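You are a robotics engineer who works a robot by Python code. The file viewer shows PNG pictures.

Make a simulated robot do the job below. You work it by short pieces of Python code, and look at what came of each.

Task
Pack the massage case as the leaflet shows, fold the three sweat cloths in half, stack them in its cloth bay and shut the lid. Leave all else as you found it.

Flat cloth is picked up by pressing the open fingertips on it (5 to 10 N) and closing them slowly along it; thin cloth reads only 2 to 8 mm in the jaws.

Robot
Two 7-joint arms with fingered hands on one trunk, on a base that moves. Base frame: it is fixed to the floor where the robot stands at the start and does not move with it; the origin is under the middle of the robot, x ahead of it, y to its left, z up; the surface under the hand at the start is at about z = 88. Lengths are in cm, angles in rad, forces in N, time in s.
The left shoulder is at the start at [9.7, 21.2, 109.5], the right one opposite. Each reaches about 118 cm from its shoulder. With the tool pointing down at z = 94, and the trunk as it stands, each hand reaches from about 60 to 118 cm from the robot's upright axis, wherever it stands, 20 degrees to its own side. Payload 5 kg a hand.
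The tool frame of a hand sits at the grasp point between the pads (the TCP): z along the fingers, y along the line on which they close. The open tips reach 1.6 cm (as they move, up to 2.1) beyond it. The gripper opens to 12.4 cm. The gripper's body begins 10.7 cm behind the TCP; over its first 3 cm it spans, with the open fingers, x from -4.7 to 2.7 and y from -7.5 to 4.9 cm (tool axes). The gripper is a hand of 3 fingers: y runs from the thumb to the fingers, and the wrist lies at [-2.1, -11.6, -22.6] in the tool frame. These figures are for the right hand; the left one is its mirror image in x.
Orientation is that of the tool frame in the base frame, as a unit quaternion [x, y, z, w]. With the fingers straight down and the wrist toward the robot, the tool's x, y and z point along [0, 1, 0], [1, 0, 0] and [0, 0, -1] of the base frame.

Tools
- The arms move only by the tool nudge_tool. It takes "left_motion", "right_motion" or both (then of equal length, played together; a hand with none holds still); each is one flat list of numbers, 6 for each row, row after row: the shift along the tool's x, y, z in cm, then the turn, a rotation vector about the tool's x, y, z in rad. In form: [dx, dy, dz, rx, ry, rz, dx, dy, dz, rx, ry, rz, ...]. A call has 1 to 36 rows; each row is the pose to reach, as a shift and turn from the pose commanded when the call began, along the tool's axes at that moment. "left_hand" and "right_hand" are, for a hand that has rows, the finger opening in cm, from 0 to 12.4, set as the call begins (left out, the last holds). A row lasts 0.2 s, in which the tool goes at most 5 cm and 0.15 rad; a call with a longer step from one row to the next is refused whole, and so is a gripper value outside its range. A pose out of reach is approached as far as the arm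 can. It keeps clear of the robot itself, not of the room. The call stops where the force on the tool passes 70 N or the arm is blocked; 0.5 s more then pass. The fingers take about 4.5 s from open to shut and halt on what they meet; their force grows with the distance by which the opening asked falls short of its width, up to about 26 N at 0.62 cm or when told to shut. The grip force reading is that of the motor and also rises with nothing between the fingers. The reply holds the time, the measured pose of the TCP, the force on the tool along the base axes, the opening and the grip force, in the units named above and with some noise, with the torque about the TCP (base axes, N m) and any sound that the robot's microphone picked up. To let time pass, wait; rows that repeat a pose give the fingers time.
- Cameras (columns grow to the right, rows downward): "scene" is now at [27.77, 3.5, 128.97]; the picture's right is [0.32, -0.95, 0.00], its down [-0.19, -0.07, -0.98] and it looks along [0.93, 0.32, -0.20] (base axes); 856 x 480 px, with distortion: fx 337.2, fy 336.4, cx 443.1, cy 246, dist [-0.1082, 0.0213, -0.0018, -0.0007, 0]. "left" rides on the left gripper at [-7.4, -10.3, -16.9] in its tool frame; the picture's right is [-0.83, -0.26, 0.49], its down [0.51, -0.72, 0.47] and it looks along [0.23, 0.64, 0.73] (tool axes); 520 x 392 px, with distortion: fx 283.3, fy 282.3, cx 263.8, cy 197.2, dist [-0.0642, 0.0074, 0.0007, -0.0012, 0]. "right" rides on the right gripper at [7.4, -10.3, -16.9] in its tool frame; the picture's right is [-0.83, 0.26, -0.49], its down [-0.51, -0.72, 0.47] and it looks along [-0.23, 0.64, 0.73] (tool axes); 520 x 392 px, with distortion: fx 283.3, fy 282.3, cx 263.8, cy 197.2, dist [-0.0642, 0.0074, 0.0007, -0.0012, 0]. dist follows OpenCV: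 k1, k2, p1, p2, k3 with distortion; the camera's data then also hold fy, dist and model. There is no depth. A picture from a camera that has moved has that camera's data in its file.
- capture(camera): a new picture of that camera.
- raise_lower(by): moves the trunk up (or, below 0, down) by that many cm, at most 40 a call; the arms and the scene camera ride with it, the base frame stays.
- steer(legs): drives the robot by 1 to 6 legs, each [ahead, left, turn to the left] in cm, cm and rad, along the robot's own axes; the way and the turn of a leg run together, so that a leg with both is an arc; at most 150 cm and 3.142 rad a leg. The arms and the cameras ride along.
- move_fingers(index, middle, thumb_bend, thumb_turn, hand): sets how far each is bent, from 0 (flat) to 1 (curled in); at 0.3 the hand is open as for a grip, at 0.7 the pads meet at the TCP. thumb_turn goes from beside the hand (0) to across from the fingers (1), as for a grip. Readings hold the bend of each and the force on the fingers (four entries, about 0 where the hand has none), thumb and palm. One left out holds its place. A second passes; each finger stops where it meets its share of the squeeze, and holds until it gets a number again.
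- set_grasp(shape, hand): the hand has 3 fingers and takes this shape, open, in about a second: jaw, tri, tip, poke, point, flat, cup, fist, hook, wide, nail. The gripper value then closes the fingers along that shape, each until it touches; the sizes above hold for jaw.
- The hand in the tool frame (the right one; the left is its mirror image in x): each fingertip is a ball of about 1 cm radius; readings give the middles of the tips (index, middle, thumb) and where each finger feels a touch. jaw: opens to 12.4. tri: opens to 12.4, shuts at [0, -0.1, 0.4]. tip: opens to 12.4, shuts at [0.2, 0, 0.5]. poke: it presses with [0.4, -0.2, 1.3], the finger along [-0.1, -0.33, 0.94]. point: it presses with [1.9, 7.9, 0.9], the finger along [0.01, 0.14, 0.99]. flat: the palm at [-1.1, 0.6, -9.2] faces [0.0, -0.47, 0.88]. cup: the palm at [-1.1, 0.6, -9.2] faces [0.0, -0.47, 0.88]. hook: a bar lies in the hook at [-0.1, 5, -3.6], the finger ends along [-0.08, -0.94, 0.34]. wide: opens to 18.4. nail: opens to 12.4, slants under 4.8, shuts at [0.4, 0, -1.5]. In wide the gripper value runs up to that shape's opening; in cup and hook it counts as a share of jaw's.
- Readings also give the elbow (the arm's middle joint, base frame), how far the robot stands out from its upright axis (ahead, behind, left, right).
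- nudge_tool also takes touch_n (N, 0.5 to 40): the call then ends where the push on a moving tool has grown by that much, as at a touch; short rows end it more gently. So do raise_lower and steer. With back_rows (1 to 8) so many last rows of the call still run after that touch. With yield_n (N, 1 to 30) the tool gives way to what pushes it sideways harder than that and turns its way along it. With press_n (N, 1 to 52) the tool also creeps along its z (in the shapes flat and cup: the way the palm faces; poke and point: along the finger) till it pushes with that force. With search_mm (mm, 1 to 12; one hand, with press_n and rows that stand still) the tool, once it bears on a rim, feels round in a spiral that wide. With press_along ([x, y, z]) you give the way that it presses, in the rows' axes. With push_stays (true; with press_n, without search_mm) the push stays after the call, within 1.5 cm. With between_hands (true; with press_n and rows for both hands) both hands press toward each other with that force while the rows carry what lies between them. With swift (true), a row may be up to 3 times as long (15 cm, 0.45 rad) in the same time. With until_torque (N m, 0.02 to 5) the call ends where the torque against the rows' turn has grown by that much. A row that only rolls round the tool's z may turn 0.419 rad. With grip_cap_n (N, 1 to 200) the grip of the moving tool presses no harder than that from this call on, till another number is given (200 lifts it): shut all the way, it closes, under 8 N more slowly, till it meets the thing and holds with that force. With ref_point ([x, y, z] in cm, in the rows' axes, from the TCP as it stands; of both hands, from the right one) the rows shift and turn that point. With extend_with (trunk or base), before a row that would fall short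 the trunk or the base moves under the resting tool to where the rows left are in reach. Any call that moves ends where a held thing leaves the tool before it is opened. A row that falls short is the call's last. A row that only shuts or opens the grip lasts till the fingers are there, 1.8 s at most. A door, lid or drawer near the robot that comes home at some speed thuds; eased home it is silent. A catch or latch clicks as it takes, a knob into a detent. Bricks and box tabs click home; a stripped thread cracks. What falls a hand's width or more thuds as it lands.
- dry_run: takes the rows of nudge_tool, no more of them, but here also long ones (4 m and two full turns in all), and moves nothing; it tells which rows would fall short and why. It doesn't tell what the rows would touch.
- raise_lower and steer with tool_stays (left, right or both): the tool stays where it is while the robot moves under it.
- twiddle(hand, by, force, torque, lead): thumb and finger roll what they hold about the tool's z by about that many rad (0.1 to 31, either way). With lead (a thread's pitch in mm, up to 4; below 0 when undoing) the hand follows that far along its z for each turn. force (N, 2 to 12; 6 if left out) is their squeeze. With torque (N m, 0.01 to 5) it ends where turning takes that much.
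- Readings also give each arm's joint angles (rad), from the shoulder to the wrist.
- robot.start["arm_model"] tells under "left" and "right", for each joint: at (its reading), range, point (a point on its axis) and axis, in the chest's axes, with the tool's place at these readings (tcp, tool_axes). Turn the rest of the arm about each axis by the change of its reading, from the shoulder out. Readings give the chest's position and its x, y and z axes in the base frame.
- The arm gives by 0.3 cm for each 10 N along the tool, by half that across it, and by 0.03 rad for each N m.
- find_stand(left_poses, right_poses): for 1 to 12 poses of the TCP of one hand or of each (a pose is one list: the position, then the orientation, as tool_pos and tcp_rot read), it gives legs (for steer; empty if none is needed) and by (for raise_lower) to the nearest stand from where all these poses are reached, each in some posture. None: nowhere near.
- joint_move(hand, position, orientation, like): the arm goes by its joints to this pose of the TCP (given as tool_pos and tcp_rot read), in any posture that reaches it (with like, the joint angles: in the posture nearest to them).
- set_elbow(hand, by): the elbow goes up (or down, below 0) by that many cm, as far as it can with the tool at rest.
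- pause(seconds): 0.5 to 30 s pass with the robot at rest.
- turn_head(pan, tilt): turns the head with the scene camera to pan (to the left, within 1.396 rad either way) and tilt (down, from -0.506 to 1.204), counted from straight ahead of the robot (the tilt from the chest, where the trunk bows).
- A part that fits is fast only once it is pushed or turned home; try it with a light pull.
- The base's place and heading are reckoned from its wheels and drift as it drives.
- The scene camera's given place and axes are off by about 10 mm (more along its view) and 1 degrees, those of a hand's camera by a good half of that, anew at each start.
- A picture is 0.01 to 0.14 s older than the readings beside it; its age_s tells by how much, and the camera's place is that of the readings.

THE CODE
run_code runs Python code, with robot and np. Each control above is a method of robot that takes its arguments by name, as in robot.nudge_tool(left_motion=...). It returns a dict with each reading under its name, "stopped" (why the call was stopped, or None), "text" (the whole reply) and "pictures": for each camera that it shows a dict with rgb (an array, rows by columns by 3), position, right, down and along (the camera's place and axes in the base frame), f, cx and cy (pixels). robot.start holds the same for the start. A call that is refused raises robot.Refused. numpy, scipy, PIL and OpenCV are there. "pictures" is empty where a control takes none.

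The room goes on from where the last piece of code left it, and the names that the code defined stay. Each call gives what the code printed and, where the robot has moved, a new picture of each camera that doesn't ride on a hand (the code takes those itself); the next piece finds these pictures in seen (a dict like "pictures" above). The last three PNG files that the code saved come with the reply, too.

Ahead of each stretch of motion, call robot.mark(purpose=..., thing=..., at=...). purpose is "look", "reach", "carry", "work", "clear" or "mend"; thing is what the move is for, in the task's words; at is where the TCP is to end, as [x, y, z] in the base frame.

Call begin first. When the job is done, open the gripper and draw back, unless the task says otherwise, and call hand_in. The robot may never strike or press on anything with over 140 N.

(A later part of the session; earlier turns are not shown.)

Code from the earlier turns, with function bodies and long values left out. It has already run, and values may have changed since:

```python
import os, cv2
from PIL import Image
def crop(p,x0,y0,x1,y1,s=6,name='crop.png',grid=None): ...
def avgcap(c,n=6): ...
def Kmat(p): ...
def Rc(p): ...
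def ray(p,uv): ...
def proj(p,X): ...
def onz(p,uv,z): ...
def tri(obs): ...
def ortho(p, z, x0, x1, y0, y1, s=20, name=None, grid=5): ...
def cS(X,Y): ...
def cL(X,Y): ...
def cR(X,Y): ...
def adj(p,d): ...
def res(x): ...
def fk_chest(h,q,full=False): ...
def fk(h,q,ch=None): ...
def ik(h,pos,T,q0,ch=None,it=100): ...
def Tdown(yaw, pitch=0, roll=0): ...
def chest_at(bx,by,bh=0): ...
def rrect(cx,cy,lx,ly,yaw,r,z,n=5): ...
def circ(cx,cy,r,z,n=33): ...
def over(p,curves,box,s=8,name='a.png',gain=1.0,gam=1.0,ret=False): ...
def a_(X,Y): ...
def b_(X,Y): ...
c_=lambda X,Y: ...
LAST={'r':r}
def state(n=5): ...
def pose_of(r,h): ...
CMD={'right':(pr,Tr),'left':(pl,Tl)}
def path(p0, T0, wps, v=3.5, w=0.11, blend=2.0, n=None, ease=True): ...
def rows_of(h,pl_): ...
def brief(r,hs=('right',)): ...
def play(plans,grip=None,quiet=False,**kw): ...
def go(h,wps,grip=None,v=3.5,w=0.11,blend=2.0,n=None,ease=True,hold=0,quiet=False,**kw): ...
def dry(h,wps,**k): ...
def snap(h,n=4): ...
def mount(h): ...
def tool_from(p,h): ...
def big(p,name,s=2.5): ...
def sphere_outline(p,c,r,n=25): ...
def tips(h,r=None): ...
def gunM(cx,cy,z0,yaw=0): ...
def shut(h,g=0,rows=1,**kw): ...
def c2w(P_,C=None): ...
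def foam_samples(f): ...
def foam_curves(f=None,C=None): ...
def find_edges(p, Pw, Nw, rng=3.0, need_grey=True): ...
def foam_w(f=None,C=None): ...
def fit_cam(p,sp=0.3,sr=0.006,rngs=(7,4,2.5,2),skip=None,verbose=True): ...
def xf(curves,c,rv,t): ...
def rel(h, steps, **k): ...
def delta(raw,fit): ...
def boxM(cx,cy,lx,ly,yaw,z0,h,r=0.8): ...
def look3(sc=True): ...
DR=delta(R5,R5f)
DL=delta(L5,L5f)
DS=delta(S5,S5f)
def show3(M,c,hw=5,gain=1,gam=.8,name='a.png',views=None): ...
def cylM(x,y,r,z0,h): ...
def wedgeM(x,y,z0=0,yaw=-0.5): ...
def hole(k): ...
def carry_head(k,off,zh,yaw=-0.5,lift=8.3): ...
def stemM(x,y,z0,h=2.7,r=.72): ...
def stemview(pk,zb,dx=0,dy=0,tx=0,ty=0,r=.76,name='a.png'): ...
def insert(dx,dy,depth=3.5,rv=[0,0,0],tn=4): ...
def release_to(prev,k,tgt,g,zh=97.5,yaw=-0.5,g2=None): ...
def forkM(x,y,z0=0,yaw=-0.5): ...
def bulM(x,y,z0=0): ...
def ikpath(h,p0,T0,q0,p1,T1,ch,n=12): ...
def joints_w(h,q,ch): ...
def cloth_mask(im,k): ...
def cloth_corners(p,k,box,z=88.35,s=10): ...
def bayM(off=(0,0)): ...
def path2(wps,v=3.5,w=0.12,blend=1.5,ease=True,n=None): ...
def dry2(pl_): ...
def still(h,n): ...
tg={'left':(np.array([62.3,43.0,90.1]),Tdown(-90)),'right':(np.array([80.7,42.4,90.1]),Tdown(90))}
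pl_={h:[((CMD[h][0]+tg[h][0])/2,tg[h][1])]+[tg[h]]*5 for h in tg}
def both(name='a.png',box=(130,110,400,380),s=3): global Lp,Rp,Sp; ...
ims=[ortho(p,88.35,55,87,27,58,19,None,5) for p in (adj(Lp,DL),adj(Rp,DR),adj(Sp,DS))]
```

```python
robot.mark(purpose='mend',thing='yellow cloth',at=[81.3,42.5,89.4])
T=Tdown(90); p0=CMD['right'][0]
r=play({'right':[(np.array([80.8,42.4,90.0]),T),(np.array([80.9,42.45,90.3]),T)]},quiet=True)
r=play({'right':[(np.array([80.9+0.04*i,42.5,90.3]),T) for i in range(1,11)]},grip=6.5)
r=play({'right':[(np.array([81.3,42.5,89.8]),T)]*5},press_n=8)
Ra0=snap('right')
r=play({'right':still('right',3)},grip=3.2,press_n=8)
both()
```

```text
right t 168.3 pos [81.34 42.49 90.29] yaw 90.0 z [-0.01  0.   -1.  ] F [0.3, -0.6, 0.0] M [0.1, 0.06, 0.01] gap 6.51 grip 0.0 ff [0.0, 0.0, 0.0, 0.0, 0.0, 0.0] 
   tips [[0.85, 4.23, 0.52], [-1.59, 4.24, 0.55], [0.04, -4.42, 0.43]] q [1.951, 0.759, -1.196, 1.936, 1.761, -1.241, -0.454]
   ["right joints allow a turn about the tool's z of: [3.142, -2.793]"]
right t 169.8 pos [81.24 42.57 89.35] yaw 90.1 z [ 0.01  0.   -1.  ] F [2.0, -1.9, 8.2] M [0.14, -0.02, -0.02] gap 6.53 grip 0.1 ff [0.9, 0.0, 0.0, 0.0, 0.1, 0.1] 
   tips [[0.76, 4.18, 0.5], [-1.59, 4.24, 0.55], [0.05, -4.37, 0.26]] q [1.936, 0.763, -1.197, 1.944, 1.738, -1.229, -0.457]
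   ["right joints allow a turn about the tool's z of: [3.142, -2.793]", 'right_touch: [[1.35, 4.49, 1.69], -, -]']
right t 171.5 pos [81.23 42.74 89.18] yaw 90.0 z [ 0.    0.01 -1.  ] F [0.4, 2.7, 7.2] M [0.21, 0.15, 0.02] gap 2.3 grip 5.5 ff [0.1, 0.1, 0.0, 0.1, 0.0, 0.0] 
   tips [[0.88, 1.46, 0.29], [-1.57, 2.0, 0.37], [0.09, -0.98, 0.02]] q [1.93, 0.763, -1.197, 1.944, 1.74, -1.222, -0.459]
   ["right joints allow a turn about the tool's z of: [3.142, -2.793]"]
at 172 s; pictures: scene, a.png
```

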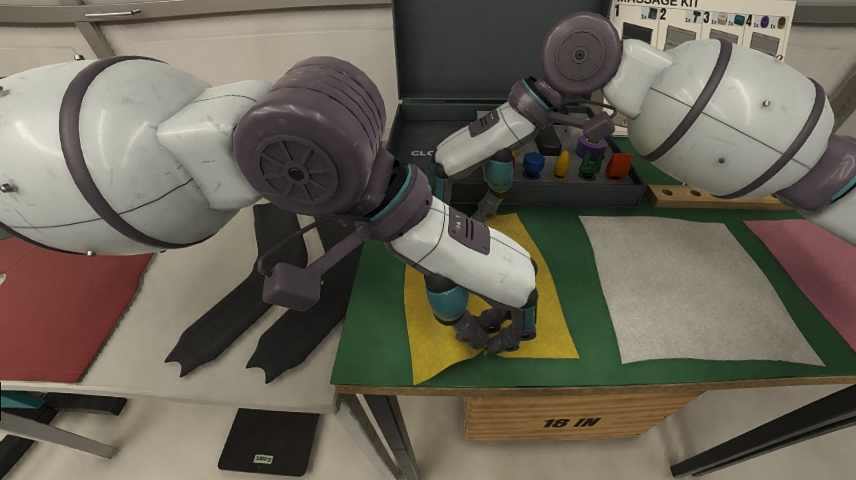

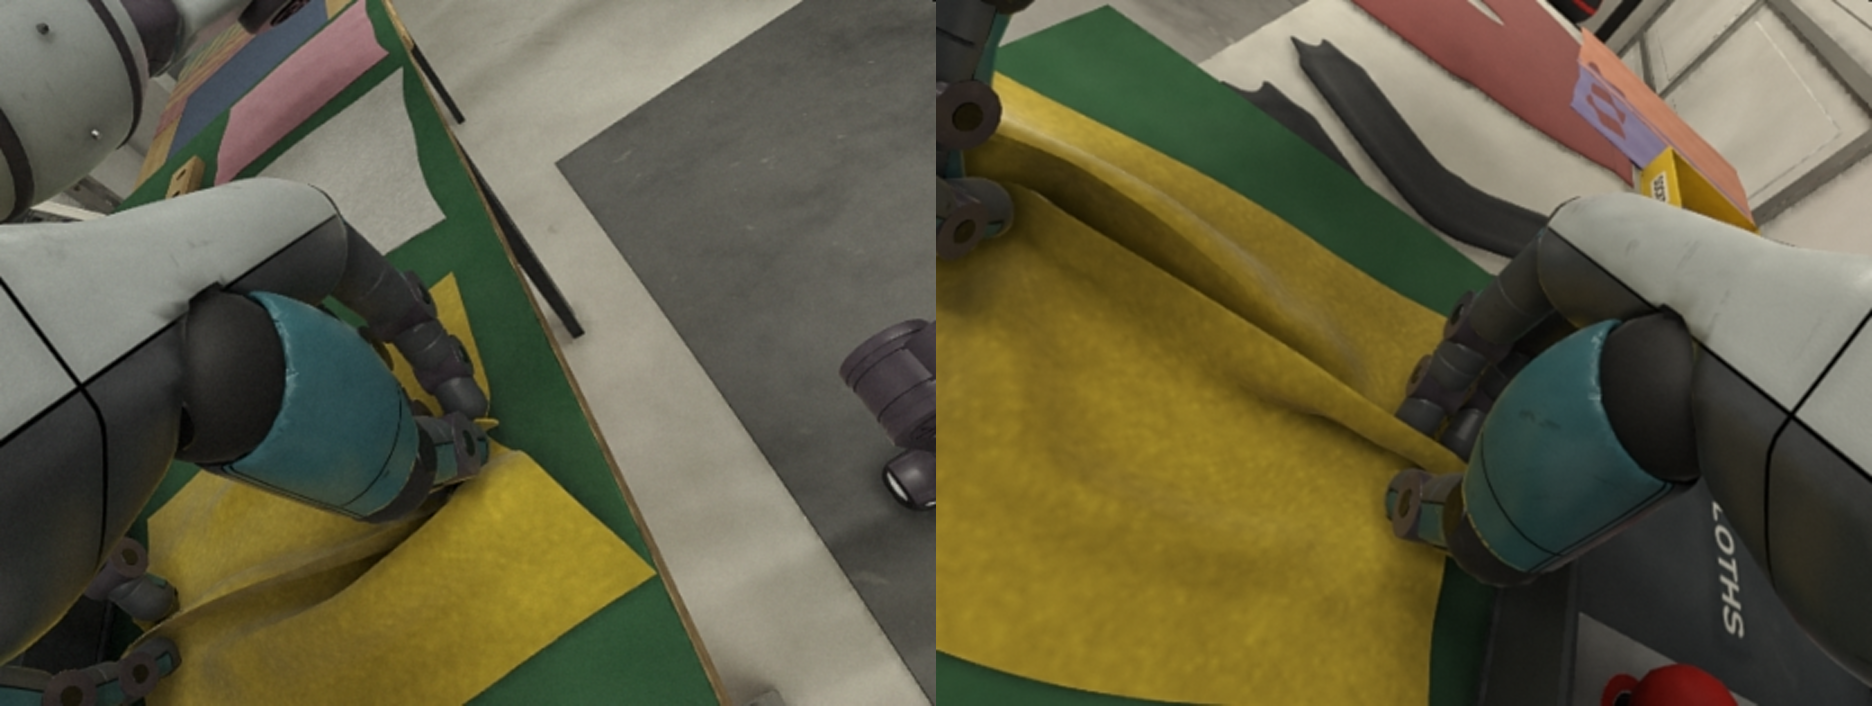

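```python
robot.mark(purpose='work',thing='yellow cloth',at=[81.3,42.6,89.4])
r=play({'right':still('right',3)},grip=0,press_n=5)
both()
ims=[ortho(p,88.35,55,87,27,58,19,None,5) for p in (adj(Lp,DL),adj(Rp,DR),adj(Sp,DS))]
Image.fromarray(np.hstack(ims)).save('b.png')
```

```text
right t 173.3 pos [81.28 42.68 89.3 ] yaw 90.0 z [ 0.    0.01 -1.  ] F [1.1, 1.8, 6.6] M [0.19, 0.13, 0.01] gap 0.97 grip 20.7 ff [0.0, 0.0, 0.1, 0.0, 0.1, 0.0] 
   tips [[0.89, 1.15, 0.42], [-1.68, 1.04, 0.29], [0.06, -0.69, 0.11]] q [1.932, 0.761, -1.196, 1.943, 1.74, -1.225, -0.459]
   ["right joints allow a turn about the tool's z of: [3.142, -2.793]"]
at 173 s; pictures: scene, a.png, b.png
```

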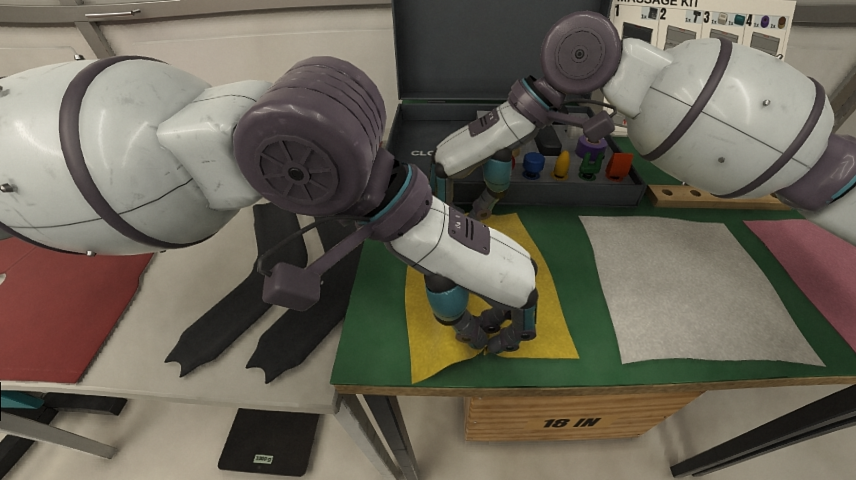

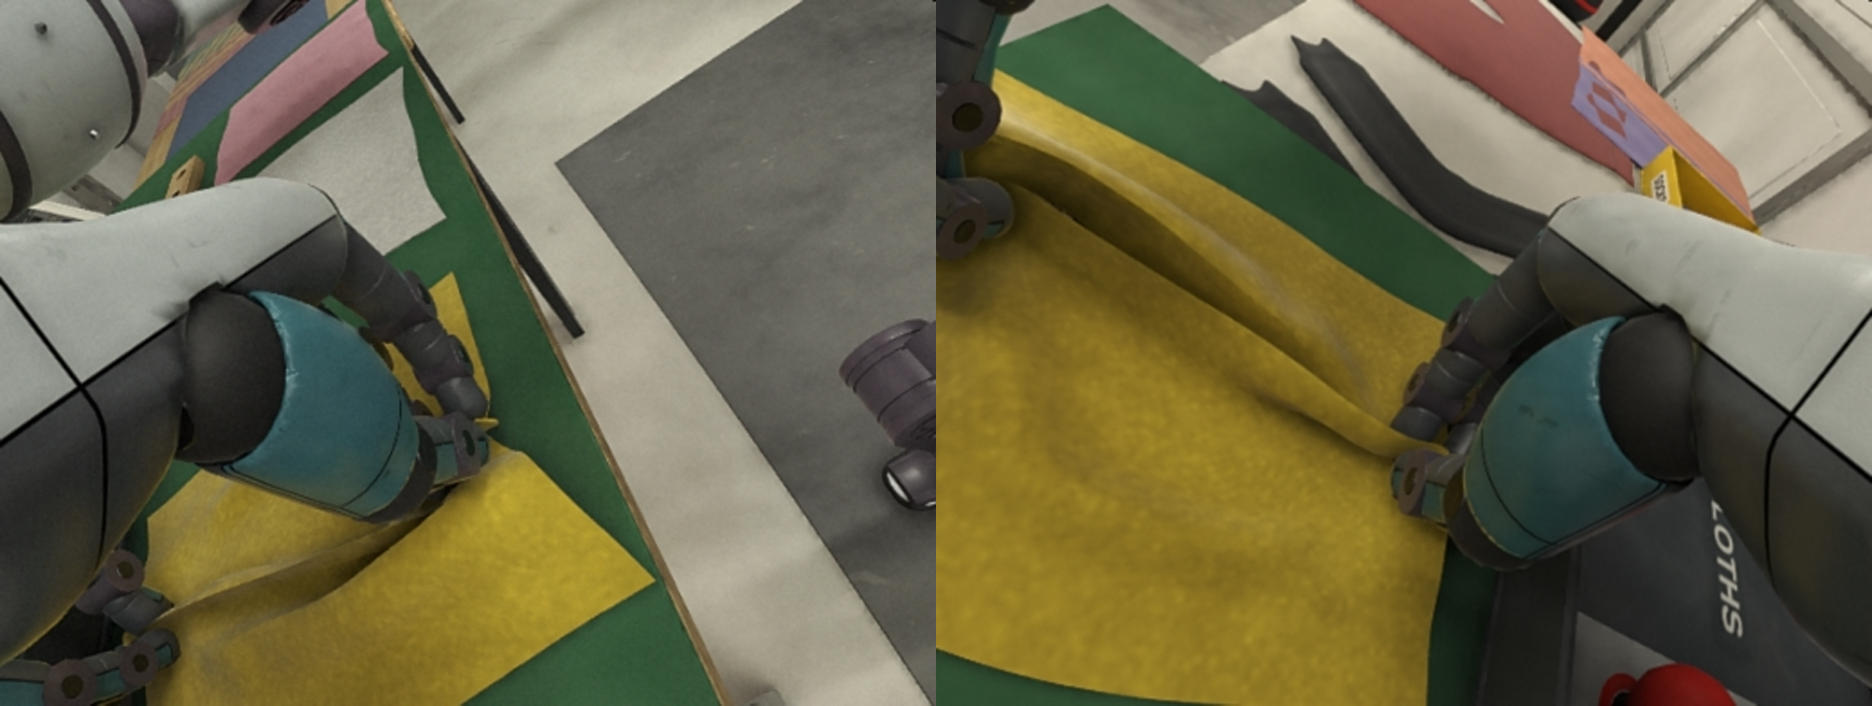

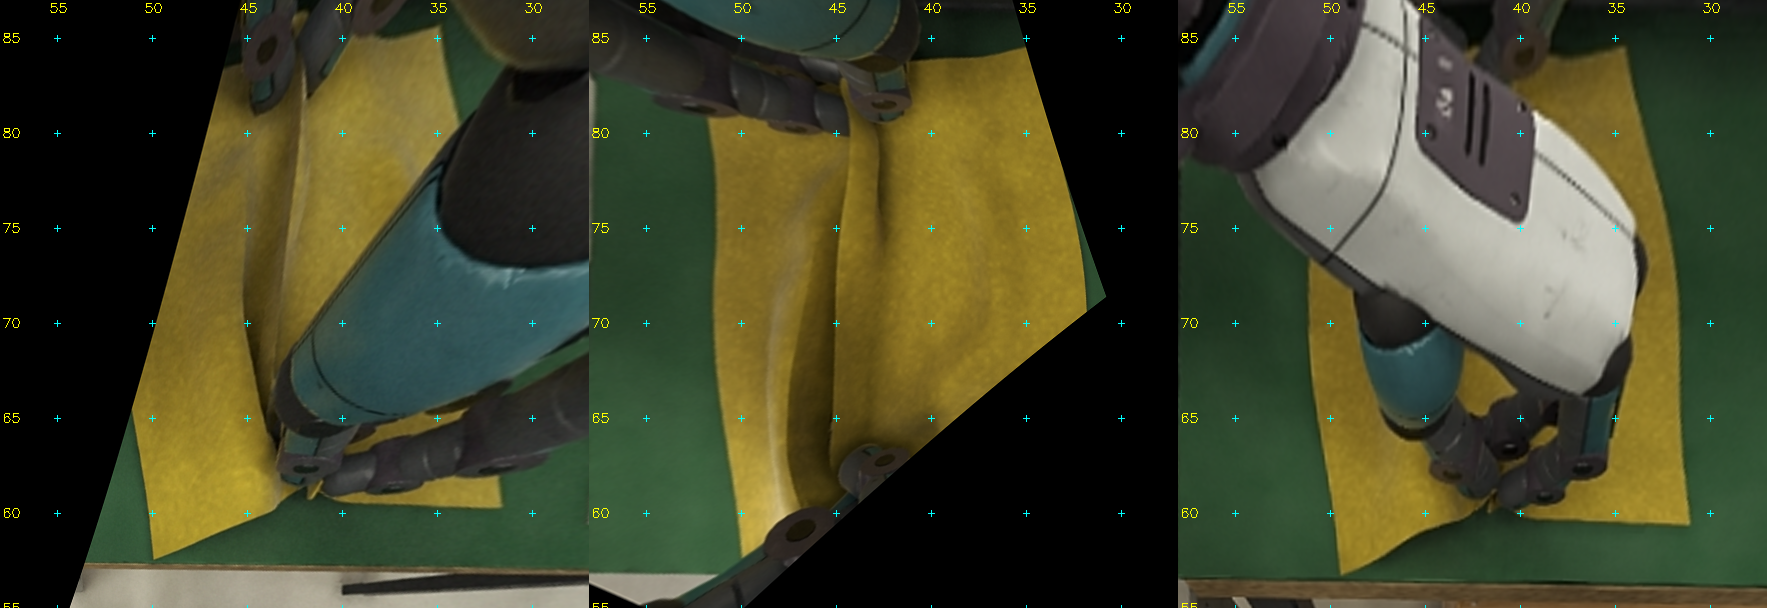

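```python
robot.mark(purpose='work',thing='yellow cloth',at=[84,43.5,104])
def mv2(steps,v=2.5,w=0.1,blend=1.5,grip=None,n=None,ease=True,hold=0,**kw):
    # steps: list of shifts (same for both, or dict per hand), each from the present command
    wps={h:[(CMD[h][0]+np.array(s[h] if isinstance(s,dict) else s,float),None) for s in steps] for h in ('left','right')}
    pl_=path2(wps,v,w,blend,ease,n)
    for h in pl_: pl_[h]+=[pl_[h][-1]]*hold
    return play(pl_,grip,**kw)
r=mv2([[0,0,9],{'left':[1.5,1.5,15],'right':[1.5,0.3,15.3]}],v=1.8)
both(); 
```

```text
left t 176.0 pos [ 63.9   44.57 104.45] yaw -89.7 z [ 0. -0. -1.] F [1.0, -0.6, -0.3] M [0.03, -0.05, -0.01] gap 0.21 grip 20.2 ff [0.0, 0.1, 0.0, 0.1, 0.0, 0.0] 
   tips [[-0.86, 2.35, 0.24], [1.5, -0.49, 0.31], [-0.21, 0.47, -0.01]] q [2.292, 0.798, -1.223, 2.29, 1.911, -1.183, -0.012]
right t 176.0 pos [ 82.8   42.95 104.32] yaw 90.0 z [ 0.  0. -1.] F [-1.0, -0.5, -0.7] M [0.16, 0.08, 0.01] gap 0.51 grip 19.9 ff [0.0, 0.1, 0.1, 0.1, 0.1, 0.0] 
   tips [[0.73, 1.1, 0.51], [-1.47, 0.77, 0.32], [0.06, -0.69, 0.11]] q [2.129, 0.689, -1.108, 1.831, 1.892, -1.395, -0.401]
   ["left joints allow a turn about the tool's z of: [3.142, -2.793]", "right joints allow a turn about the tool's z of: [3.491, -2.618]"]
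at 177 s; pictures: scene, a.png
```

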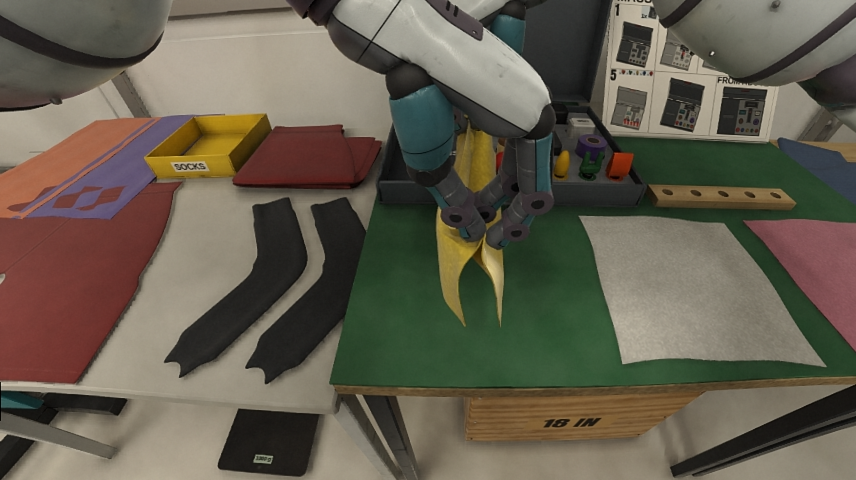

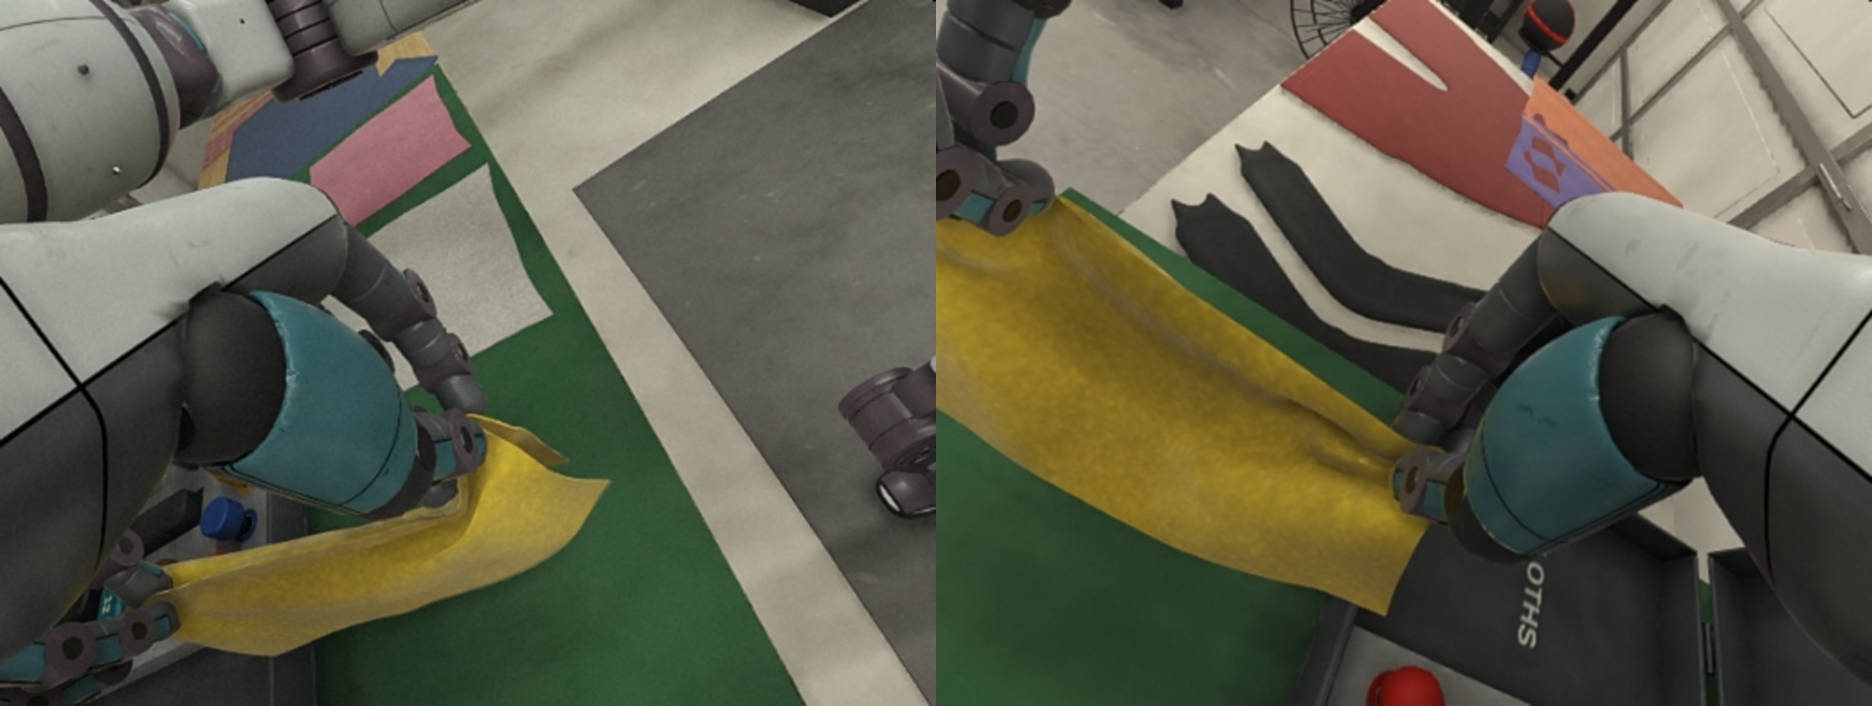

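```python
def adjw(p,d,sh):
    q=adj(p,d); q['position']=q['position']-np.array(sh); return q
LOFF=np.array([0.7,0.42,0.1])
Lq=adjw(Lp,DL,LOFF); Rq=adj(Rp,DR); Sq=adj(Sp,DS)
print('NL',tri([(Sq,(465,326)),(Lq,(338.6,266.5))])); print('NR',tri([(Sq,(500.5,327)),(Lq,(315.3,256.5))]))
for z in (92,93,94,95): print(z,'FR',onz(Rq,(251,341),z),'FL',onz(Lq,(151,364),z),'midL',onz(Lq,(240,337),z),'midR',onz(Rq,(100,287),z))
crop(Sp,400,100,570,340,5,'b.png',10)
print(tips('left'),tips('right'))
```

```text
NL (array([59.61, 44.09, 95.14]), [array([-0.4,  0.4]), array([-0.5, -0.3])])
NR (array([62.23, 39.87, 90.55]), [array([-0.2,  0.2]), array([-0.3, -0.2])])
92 FR [88.99 40.53 92.  ] FL [87.35 43.44 92.  ] midL [73.42 45.04 92.  ] midR [73.18 39.15 92.  ]
93 FR [88.52 40.26 93.  ] FL [86.25 43.83 93.  ] midL [72.81 45.37 93.  ] midR [73.26 38.94 93.  ]
94 FR [88.05 40.   94.  ] FL [85.15 44.22 94.  ] midL [72.19 45.7  94.  ] midR [73.33 38.72 94.  ]
95 FR [87.59 39.74 95.  ] FL [84.05 44.6  95.  ] midL [71.58 46.03 95.  ] midR [73.41 38.51 95.  ]
[[ 63.06  42.21 104.22]
 [ 65.4   45.07 104.14]
 [ 63.69  44.1  104.46]] [[ 82.07  44.05 103.81]
 [ 84.27  43.72 104.  ]
 [ 82.74  42.26 104.21]]
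at 177 s; pictures: b.png
```

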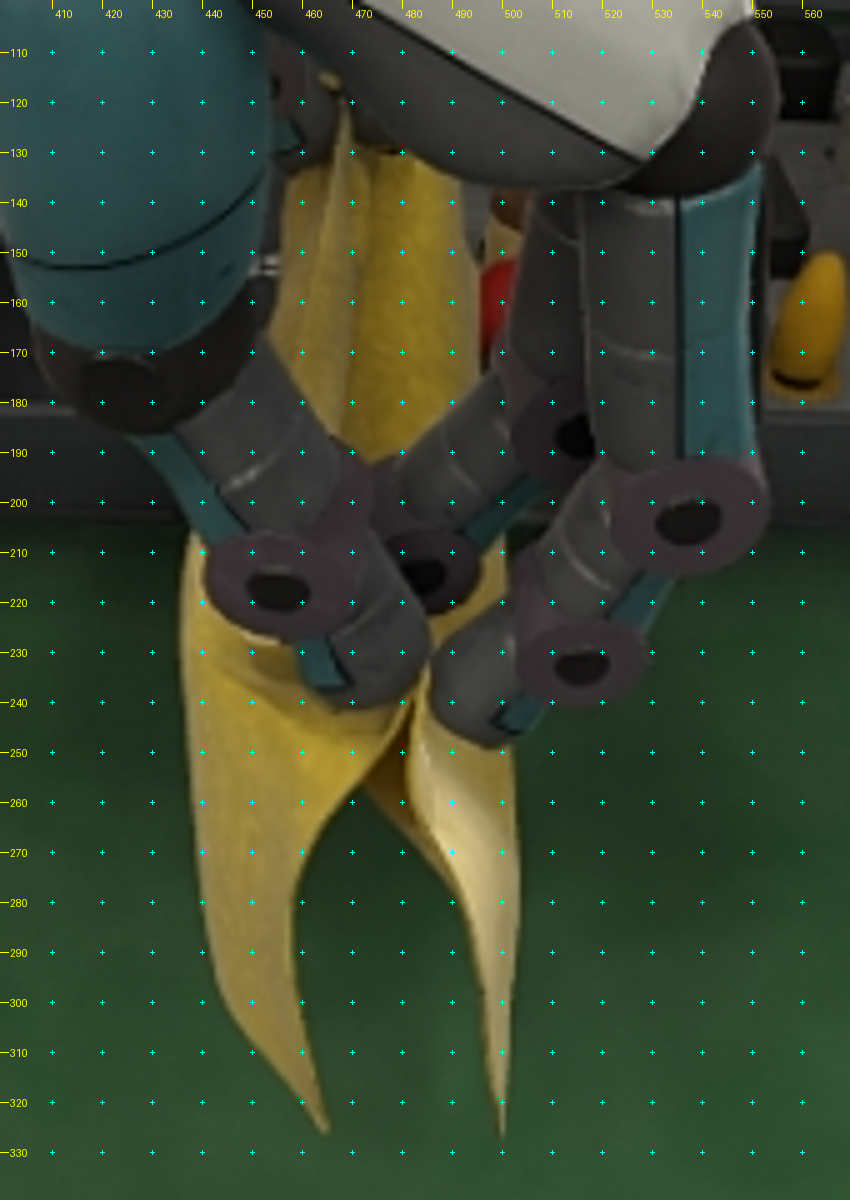

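```python
robot.mark(purpose='carry',thing='yellow cloth',at=[111.7,44.5,91])
print(CMD['left'][0],CMD['right'][0])
wps={'left':[([70,48,108.8],None),([92.9,58.9,108.6],None)],'right':[([88.9,46.4,105.3],None),([111.7,57.3,104.3],None)]}
pl_=path2(wps,v=2.6,blend=2.5)
dry2(pl_)
```

```text
[ 63.9   44.57 104.45] [ 82.8   42.95 104.32]
15 every row is in reach
left fingertips at the last pose, as now bent (base frame): [[92.0, 56.4, 108.3], [94.4, 59.2, 108.4], [92.6, 58.3, 108.6]]
right fingertips at the last pose, as now bent (base frame): [[111.0, 58.3, 103.9], [113.2, 58.0, 104.1], [111.6, 56.5, 104.3]]
at 177 s; pictures: scene
```

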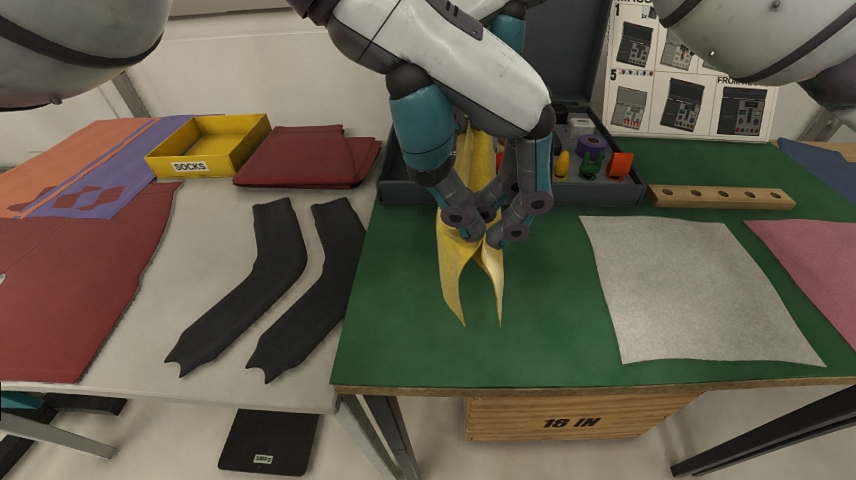

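```python
wps={'left':[([70.2,48.6,108.6],None),([93.3,58.9,108.6],None)],'right':[([88.8,47,105.3],None),([111.7,57.3,104.3],None)]}
r=play(path2(wps,v=2.4,blend=2.5))
both(); crop(Sp,300,0,520,230,5,'b.png',10)
```

```text
left t 180.9 pos [ 93.28  58.8  108.64] yaw -89.7 z [ 0.   -0.01 -1.  ] F [-0.6, -0.5, -0.2] M [0.06, -0.09, 0.05] gap 0.21 grip 19.7 ff [0.0, 0.0, 0.0, 0.1, 0.1, 0.0] 
   tips [[-0.86, 2.35, 0.24], [1.45, -0.44, 0.1], [-0.24, 0.53, -0.01]] q [2.241, 0.73, -1.182, 1.491, 2.019, -1.508, -0.71]
right t 180.9 pos [111.66  57.21 104.3 ] yaw 89.7 z [ 0.01 -0.   -1.  ] F [0.4, -0.3, -0.2] M [0.05, 0.08, 0.03] gap 0.46 grip 20.3 ff [0.0, 0.1, 0.0, 0.0, 0.0, 0.0] 
   tips [[0.73, 1.1, 0.51], [-1.54, 0.75, 0.27], [0.06, -0.69, 0.11]] q [2.313, -0.084, -1.147, 0.353, 1.798, -1.531, -1.093]
   ["left joints allow a turn about the tool's z of: [1.92, -2.443]", "right joints allow a turn about the tool's z of: [1.92, 0.0]"]
at 182 s; pictures: scene, a.png, b.png
```

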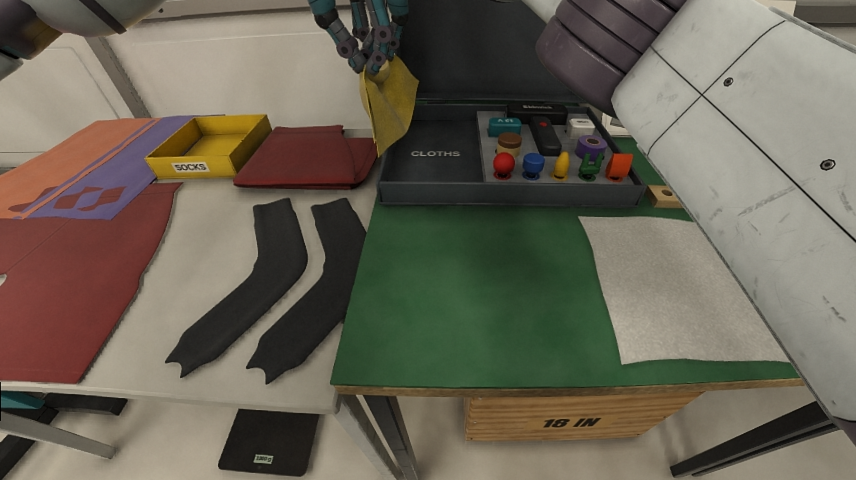

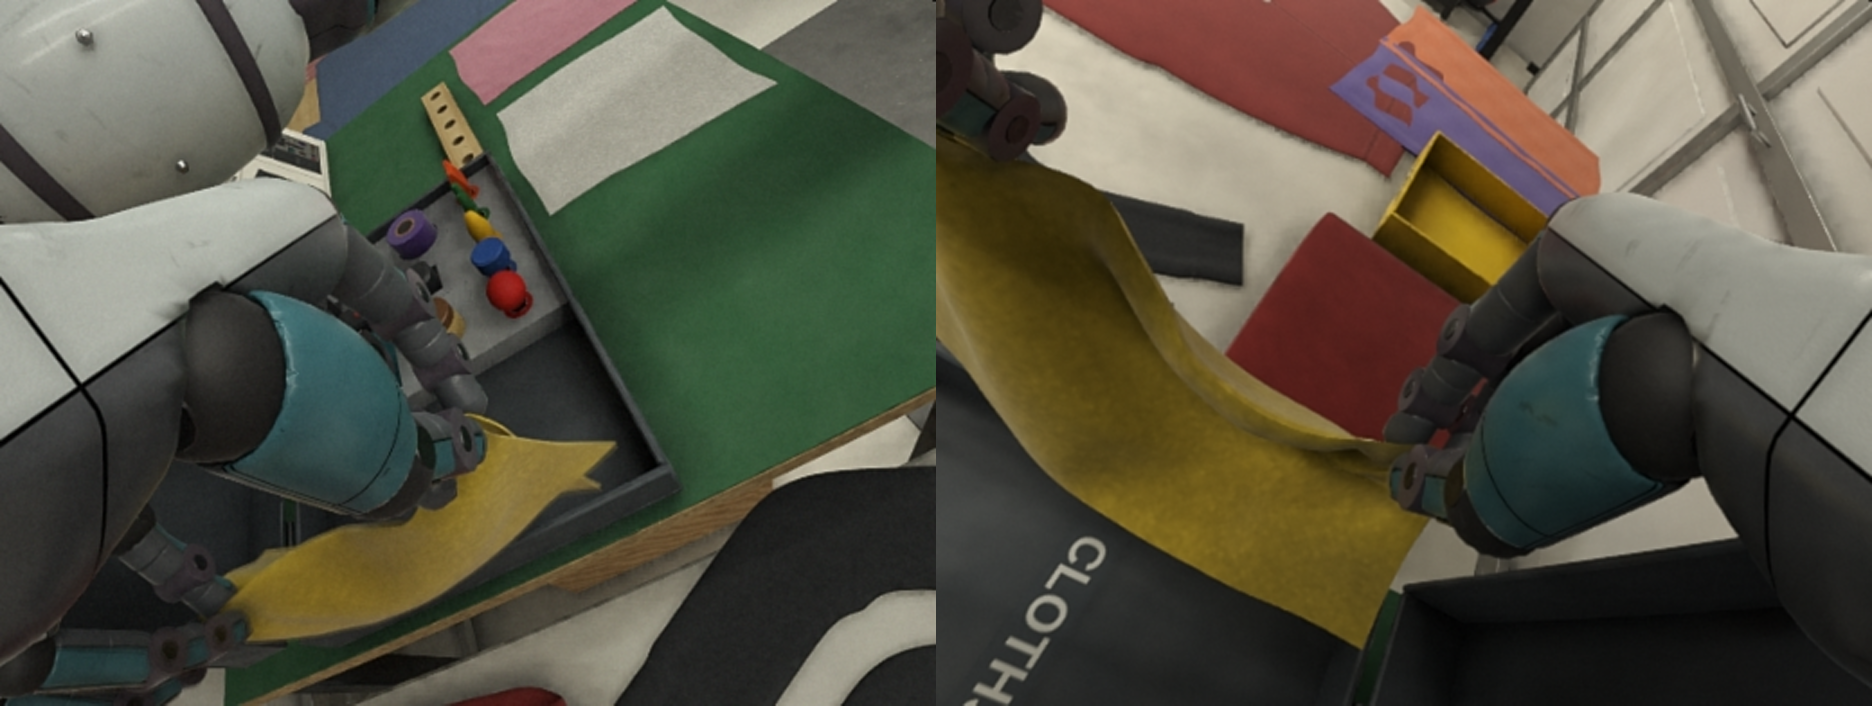

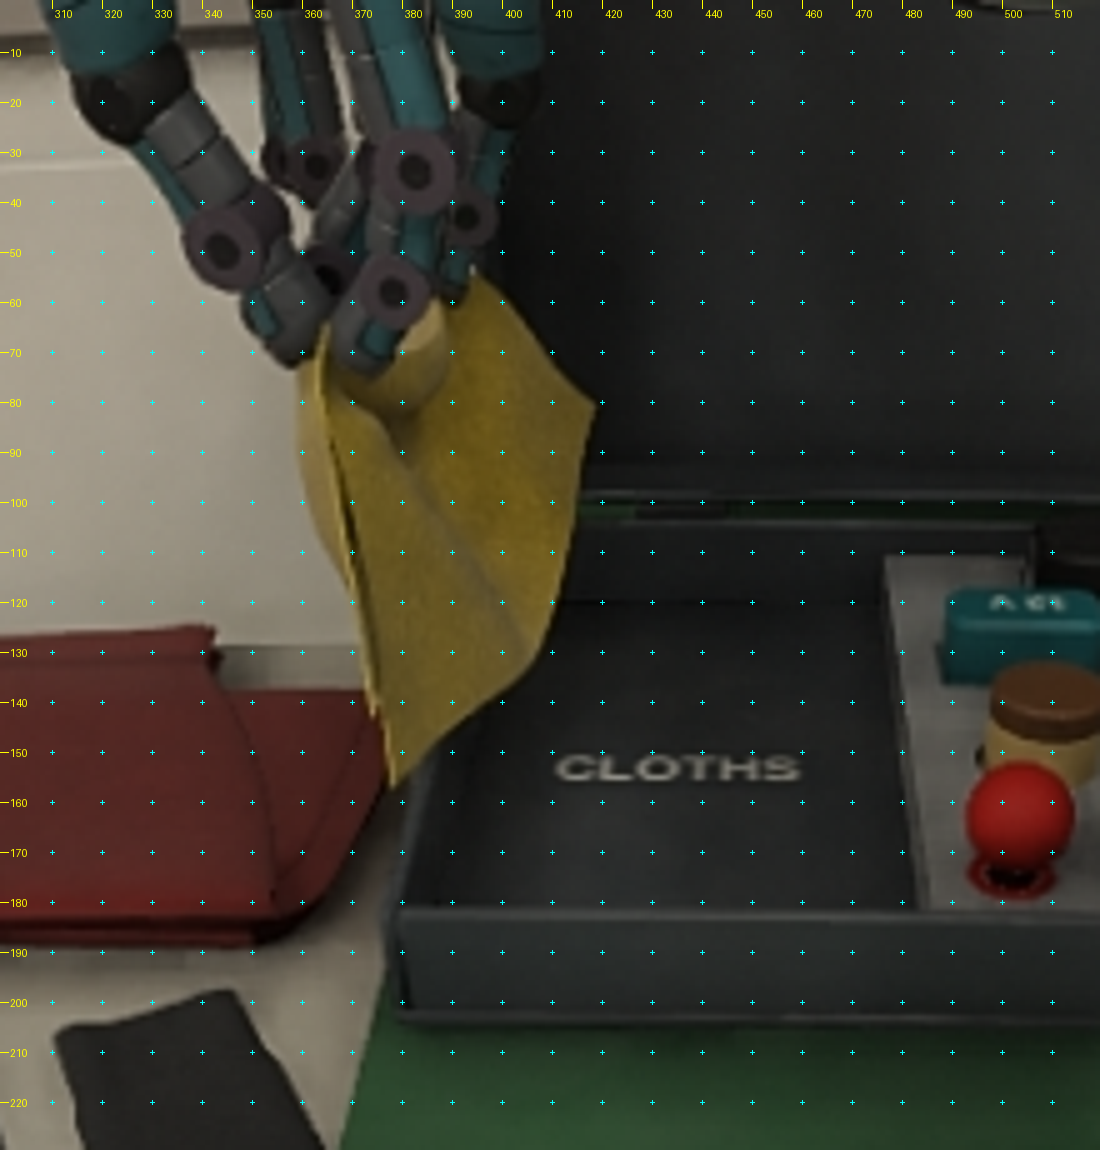

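```python
Sq=adj(Sp,DS); Rq=adj(Rp,DR); Lq=adj(Lp,DL)
print('grey FL by left cam',onz(Lq,(550/1.8-.2,214/1.8-.2),88.35),'scene',onz(Sq,(579,215.5),88.35),' NL',onz(Lq,(776/1.8-.2,83/1.8-.2),88.35),onz(Sq,(623,364),88.35))
print('ball',tri([(Lq,(507/1.8-.2,292/1.8-.2)),(Sq,(503.6,162))]))
print('NR',tri([(Sq,(378,157.5)),(Lq,(333,271))])); print('NL',tri([(Sq,(374,143)),(Lq,(341.7,245.6))])); print('FR',tri([(Sq,(418.5,80.5)),(Rq,(236,360.5))]))
print('midR',tri([(Sq,(406,133)),(Rq,(62,265))]))
print('left index tip true',tri([(Sq,(372,67)),(Rq,((1000-936)/1.8,140/1.8))]),tips('left'))
over(Lq,bayM(),(100,150,400,392),4,'a.png',1.3,.7); over(Rq,bayM(),(0,150,400,392),4,'b.png',1.3,.7)
```

```text
grey FL by left cam [84.44 24.87 88.35] scene [83.98 24.18 88.35]  NL [59.4  26.98 88.35] [58.56 26.16 88.35]
ball (array([91.59, 36.28, 93.28]), [array([-1.1, -0.9]), array([-0.9,  1. ])])
NR (array([91.25, 56.86, 94.53]), [array([-0.5,  0.4]), array([-0.8, -0.6])])
NL (array([88.68, 56.55, 98.52]), [array([-0.5,  0.4]), array([-0.8, -0.6])])
FR (array([113.84,  51.16,  99.17]), [array([0.1, 0. ]), array([ 0.1, -0.2])])
midR (array([98.99, 52.91, 95.  ]), [array([-0.6, -0.1]), array([-0.9,  1.3])])
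left index tip true (array([ 94.73,  56.89, 108.01]), [array([-3.3, -2.3]), array([-6.3,  8.8])]) [[ 92.44  56.44 108.41]
 [ 94.73  59.25 108.54]
 [ 93.04  58.27 108.65]]
at 182 s; pictures: a.png, b.png
```

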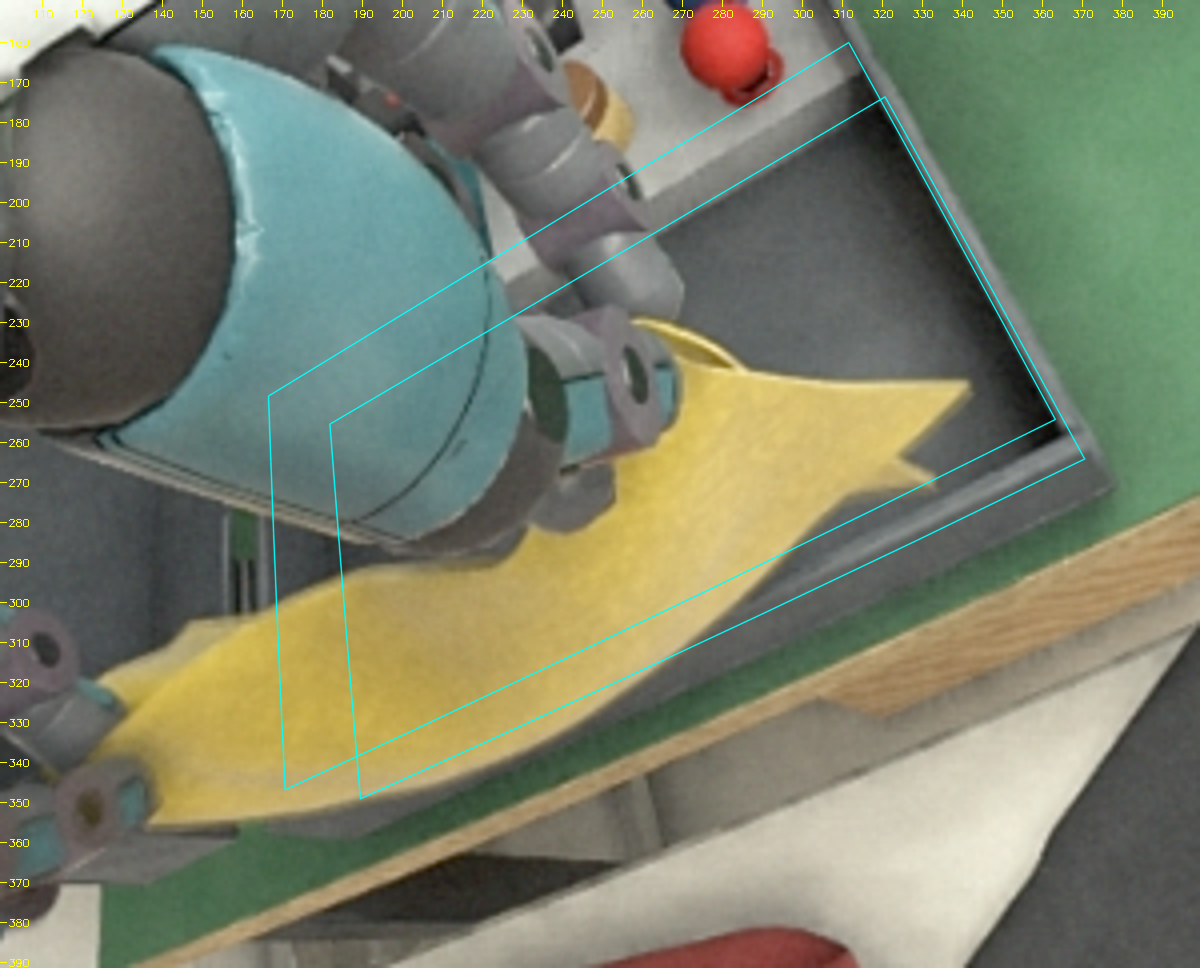

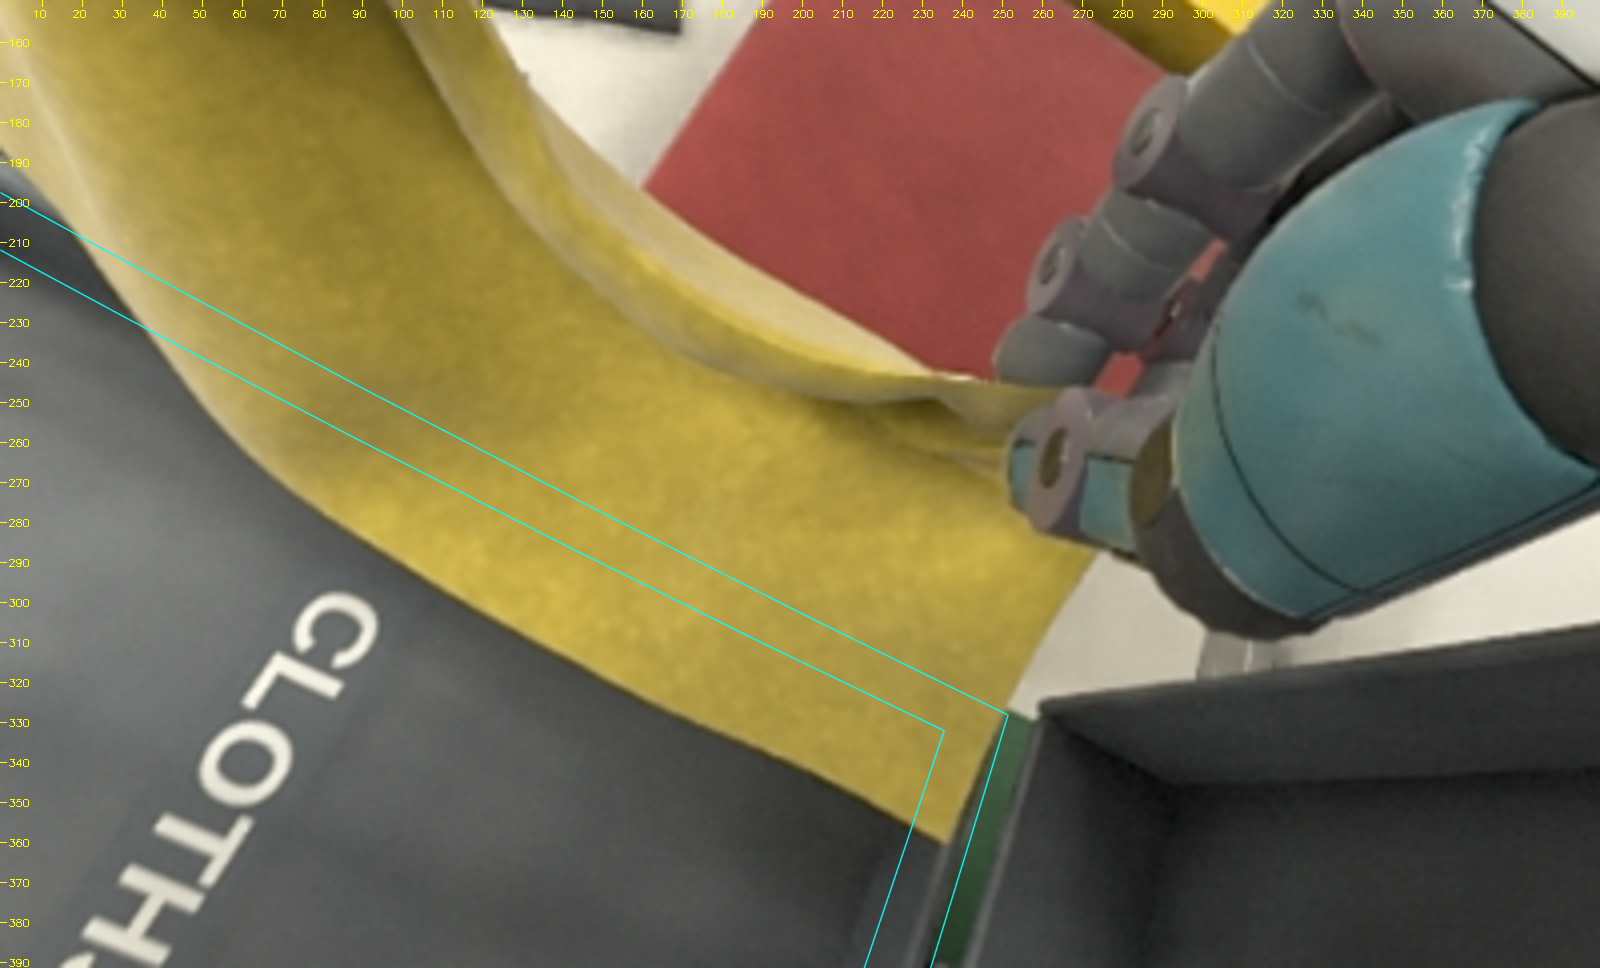

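```python
wps={'left':[([92.6,64.5,106],None),([92.5,63.5,100],None),([92.4,55,99.3],None)],'right':[([111.6,63.5,101.5],None),([111.6,62.5,96],None),([111.7,54.5,95.6],None)]}
pl_=path2(wps,v=1.8,blend=1.2); dry2(pl_)
```

```text
14 right hand would fall short: row 4, 5, 6 (row 4: the arm is stretched; short by 1.7 cm and 0.0 rad; another posture of the arm reaches the last pose; with extend_with the robot looks for a place from which the rows are in reach)
left fingertips at the last pose, as now bent (base frame): [[91.5, 52.6, 99.0], [93.9, 55.5, 99.2], [92.1, 54.4, 99.3]]
right fingertips at the last pose, as now bent (base frame): [[110.7, 55.5, 95.2], [113.2, 55.2, 95.4], [111.6, 53.8, 95.5]]
at 182 s; pictures: scene
```

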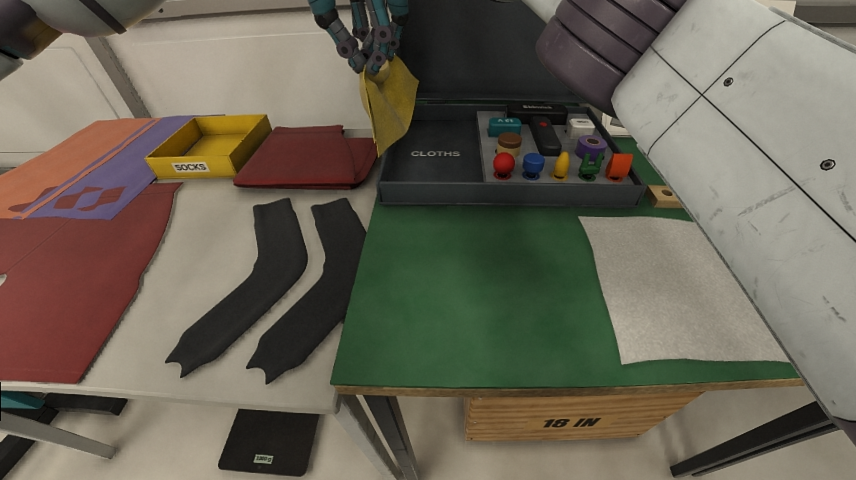

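```python
r=robot.steer(legs=[[0,6.3,0]]); LAST['r']=r; brief(r,('left','right')); print(r['robot x, y, heading'])
for h in ('left','right'): CMD[h]=pose_of(r,h)
wps={'left':[([92.6,64,100.3],Tdown(-90)),([92.4,55.3,99.0],None)],'right':[([111.6,63,96.3],Tdown(90)),([111.7,54.5,95.6],None)]}
r=play(path2(wps,v=1.6,blend=1.2))
both(); crop(Sp,330,60,550,230,6,'b.png',10)
```

```text
left t 184.1 pos [ 93.28  65.21 108.61] yaw -89.7 z [ 0.01 -0.01 -1.  ] F [-0.3, 0.3, -0.2] M [-0.05, -0.05, 0.05] gap 0.21 grip 20.3 ff [0.0, 0.1, 0.0, 0.0, 0.0, 0.0] 
   tips [[-0.86, 2.35, 0.24], [1.45, -0.44, 0.1], [-0.24, 0.53, -0.01]] q [2.241, 0.73, -1.182, 1.492, 2.018, -1.508, -0.71]
right t 184.1 pos [111.62  63.67 104.31] yaw 89.8 z [ 0.  0. -1.] F [-0.1, -0.7, -0.5] M [0.16, 0.01, -0.01] gap 0.0 grip 19.8 ff [0.1, 0.1, 0.0, 0.0, 0.0, 0.0] 
   tips [[0.92, 0.97, 0.54], [-1.56, 0.61, 0.34], [0.18, -0.68, 0.2]] q [2.32, -0.098, -1.143, 0.319, 1.801, -1.539, -1.105]
[16.23, 51.75, -0.006]
left t 187.6 pos [92.42 55.23 99.  ] yaw -90.2 z [-0.  0. -1.] F [0.0, -0.3, -0.8] M [0.0, 0.01, 0.02] gap 0.21 grip 19.6 ff [0.0, 0.0, 0.1, 0.0, 0.0, 0.0] 
   tips [[-0.86, 2.35, 0.24], [1.45, -0.44, 0.1], [-0.24, 0.53, -0.01]] q [2.14, 0.637, -1.25, 1.58, 1.911, -1.337, -0.627]
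right t 187.6 pos [111.71  54.44  95.62] yaw 89.7 z [ 0. -0. -1.] F [0.4, 0.1, -0.5] M [0.03, 0.08, 0.04] gap 0.0 grip 20.3 ff [0.0, 0.0, 0.1, 0.0, 0.0, 0.1] 
   tips [[0.92, 0.97, 0.54], [-1.56, 0.61, 0.34], [0.18, -0.68, 0.2]] q [2.192, 0.173, -1.281, 0.681, 1.909, -1.436, -1.07]
   ["left joints allow a turn about the tool's z of: [1.92, -2.443]", "right joints allow a turn about the tool's z of: [2.094, -0.175]"]
at 188 s; pictures: scene, a.png, b.png
```

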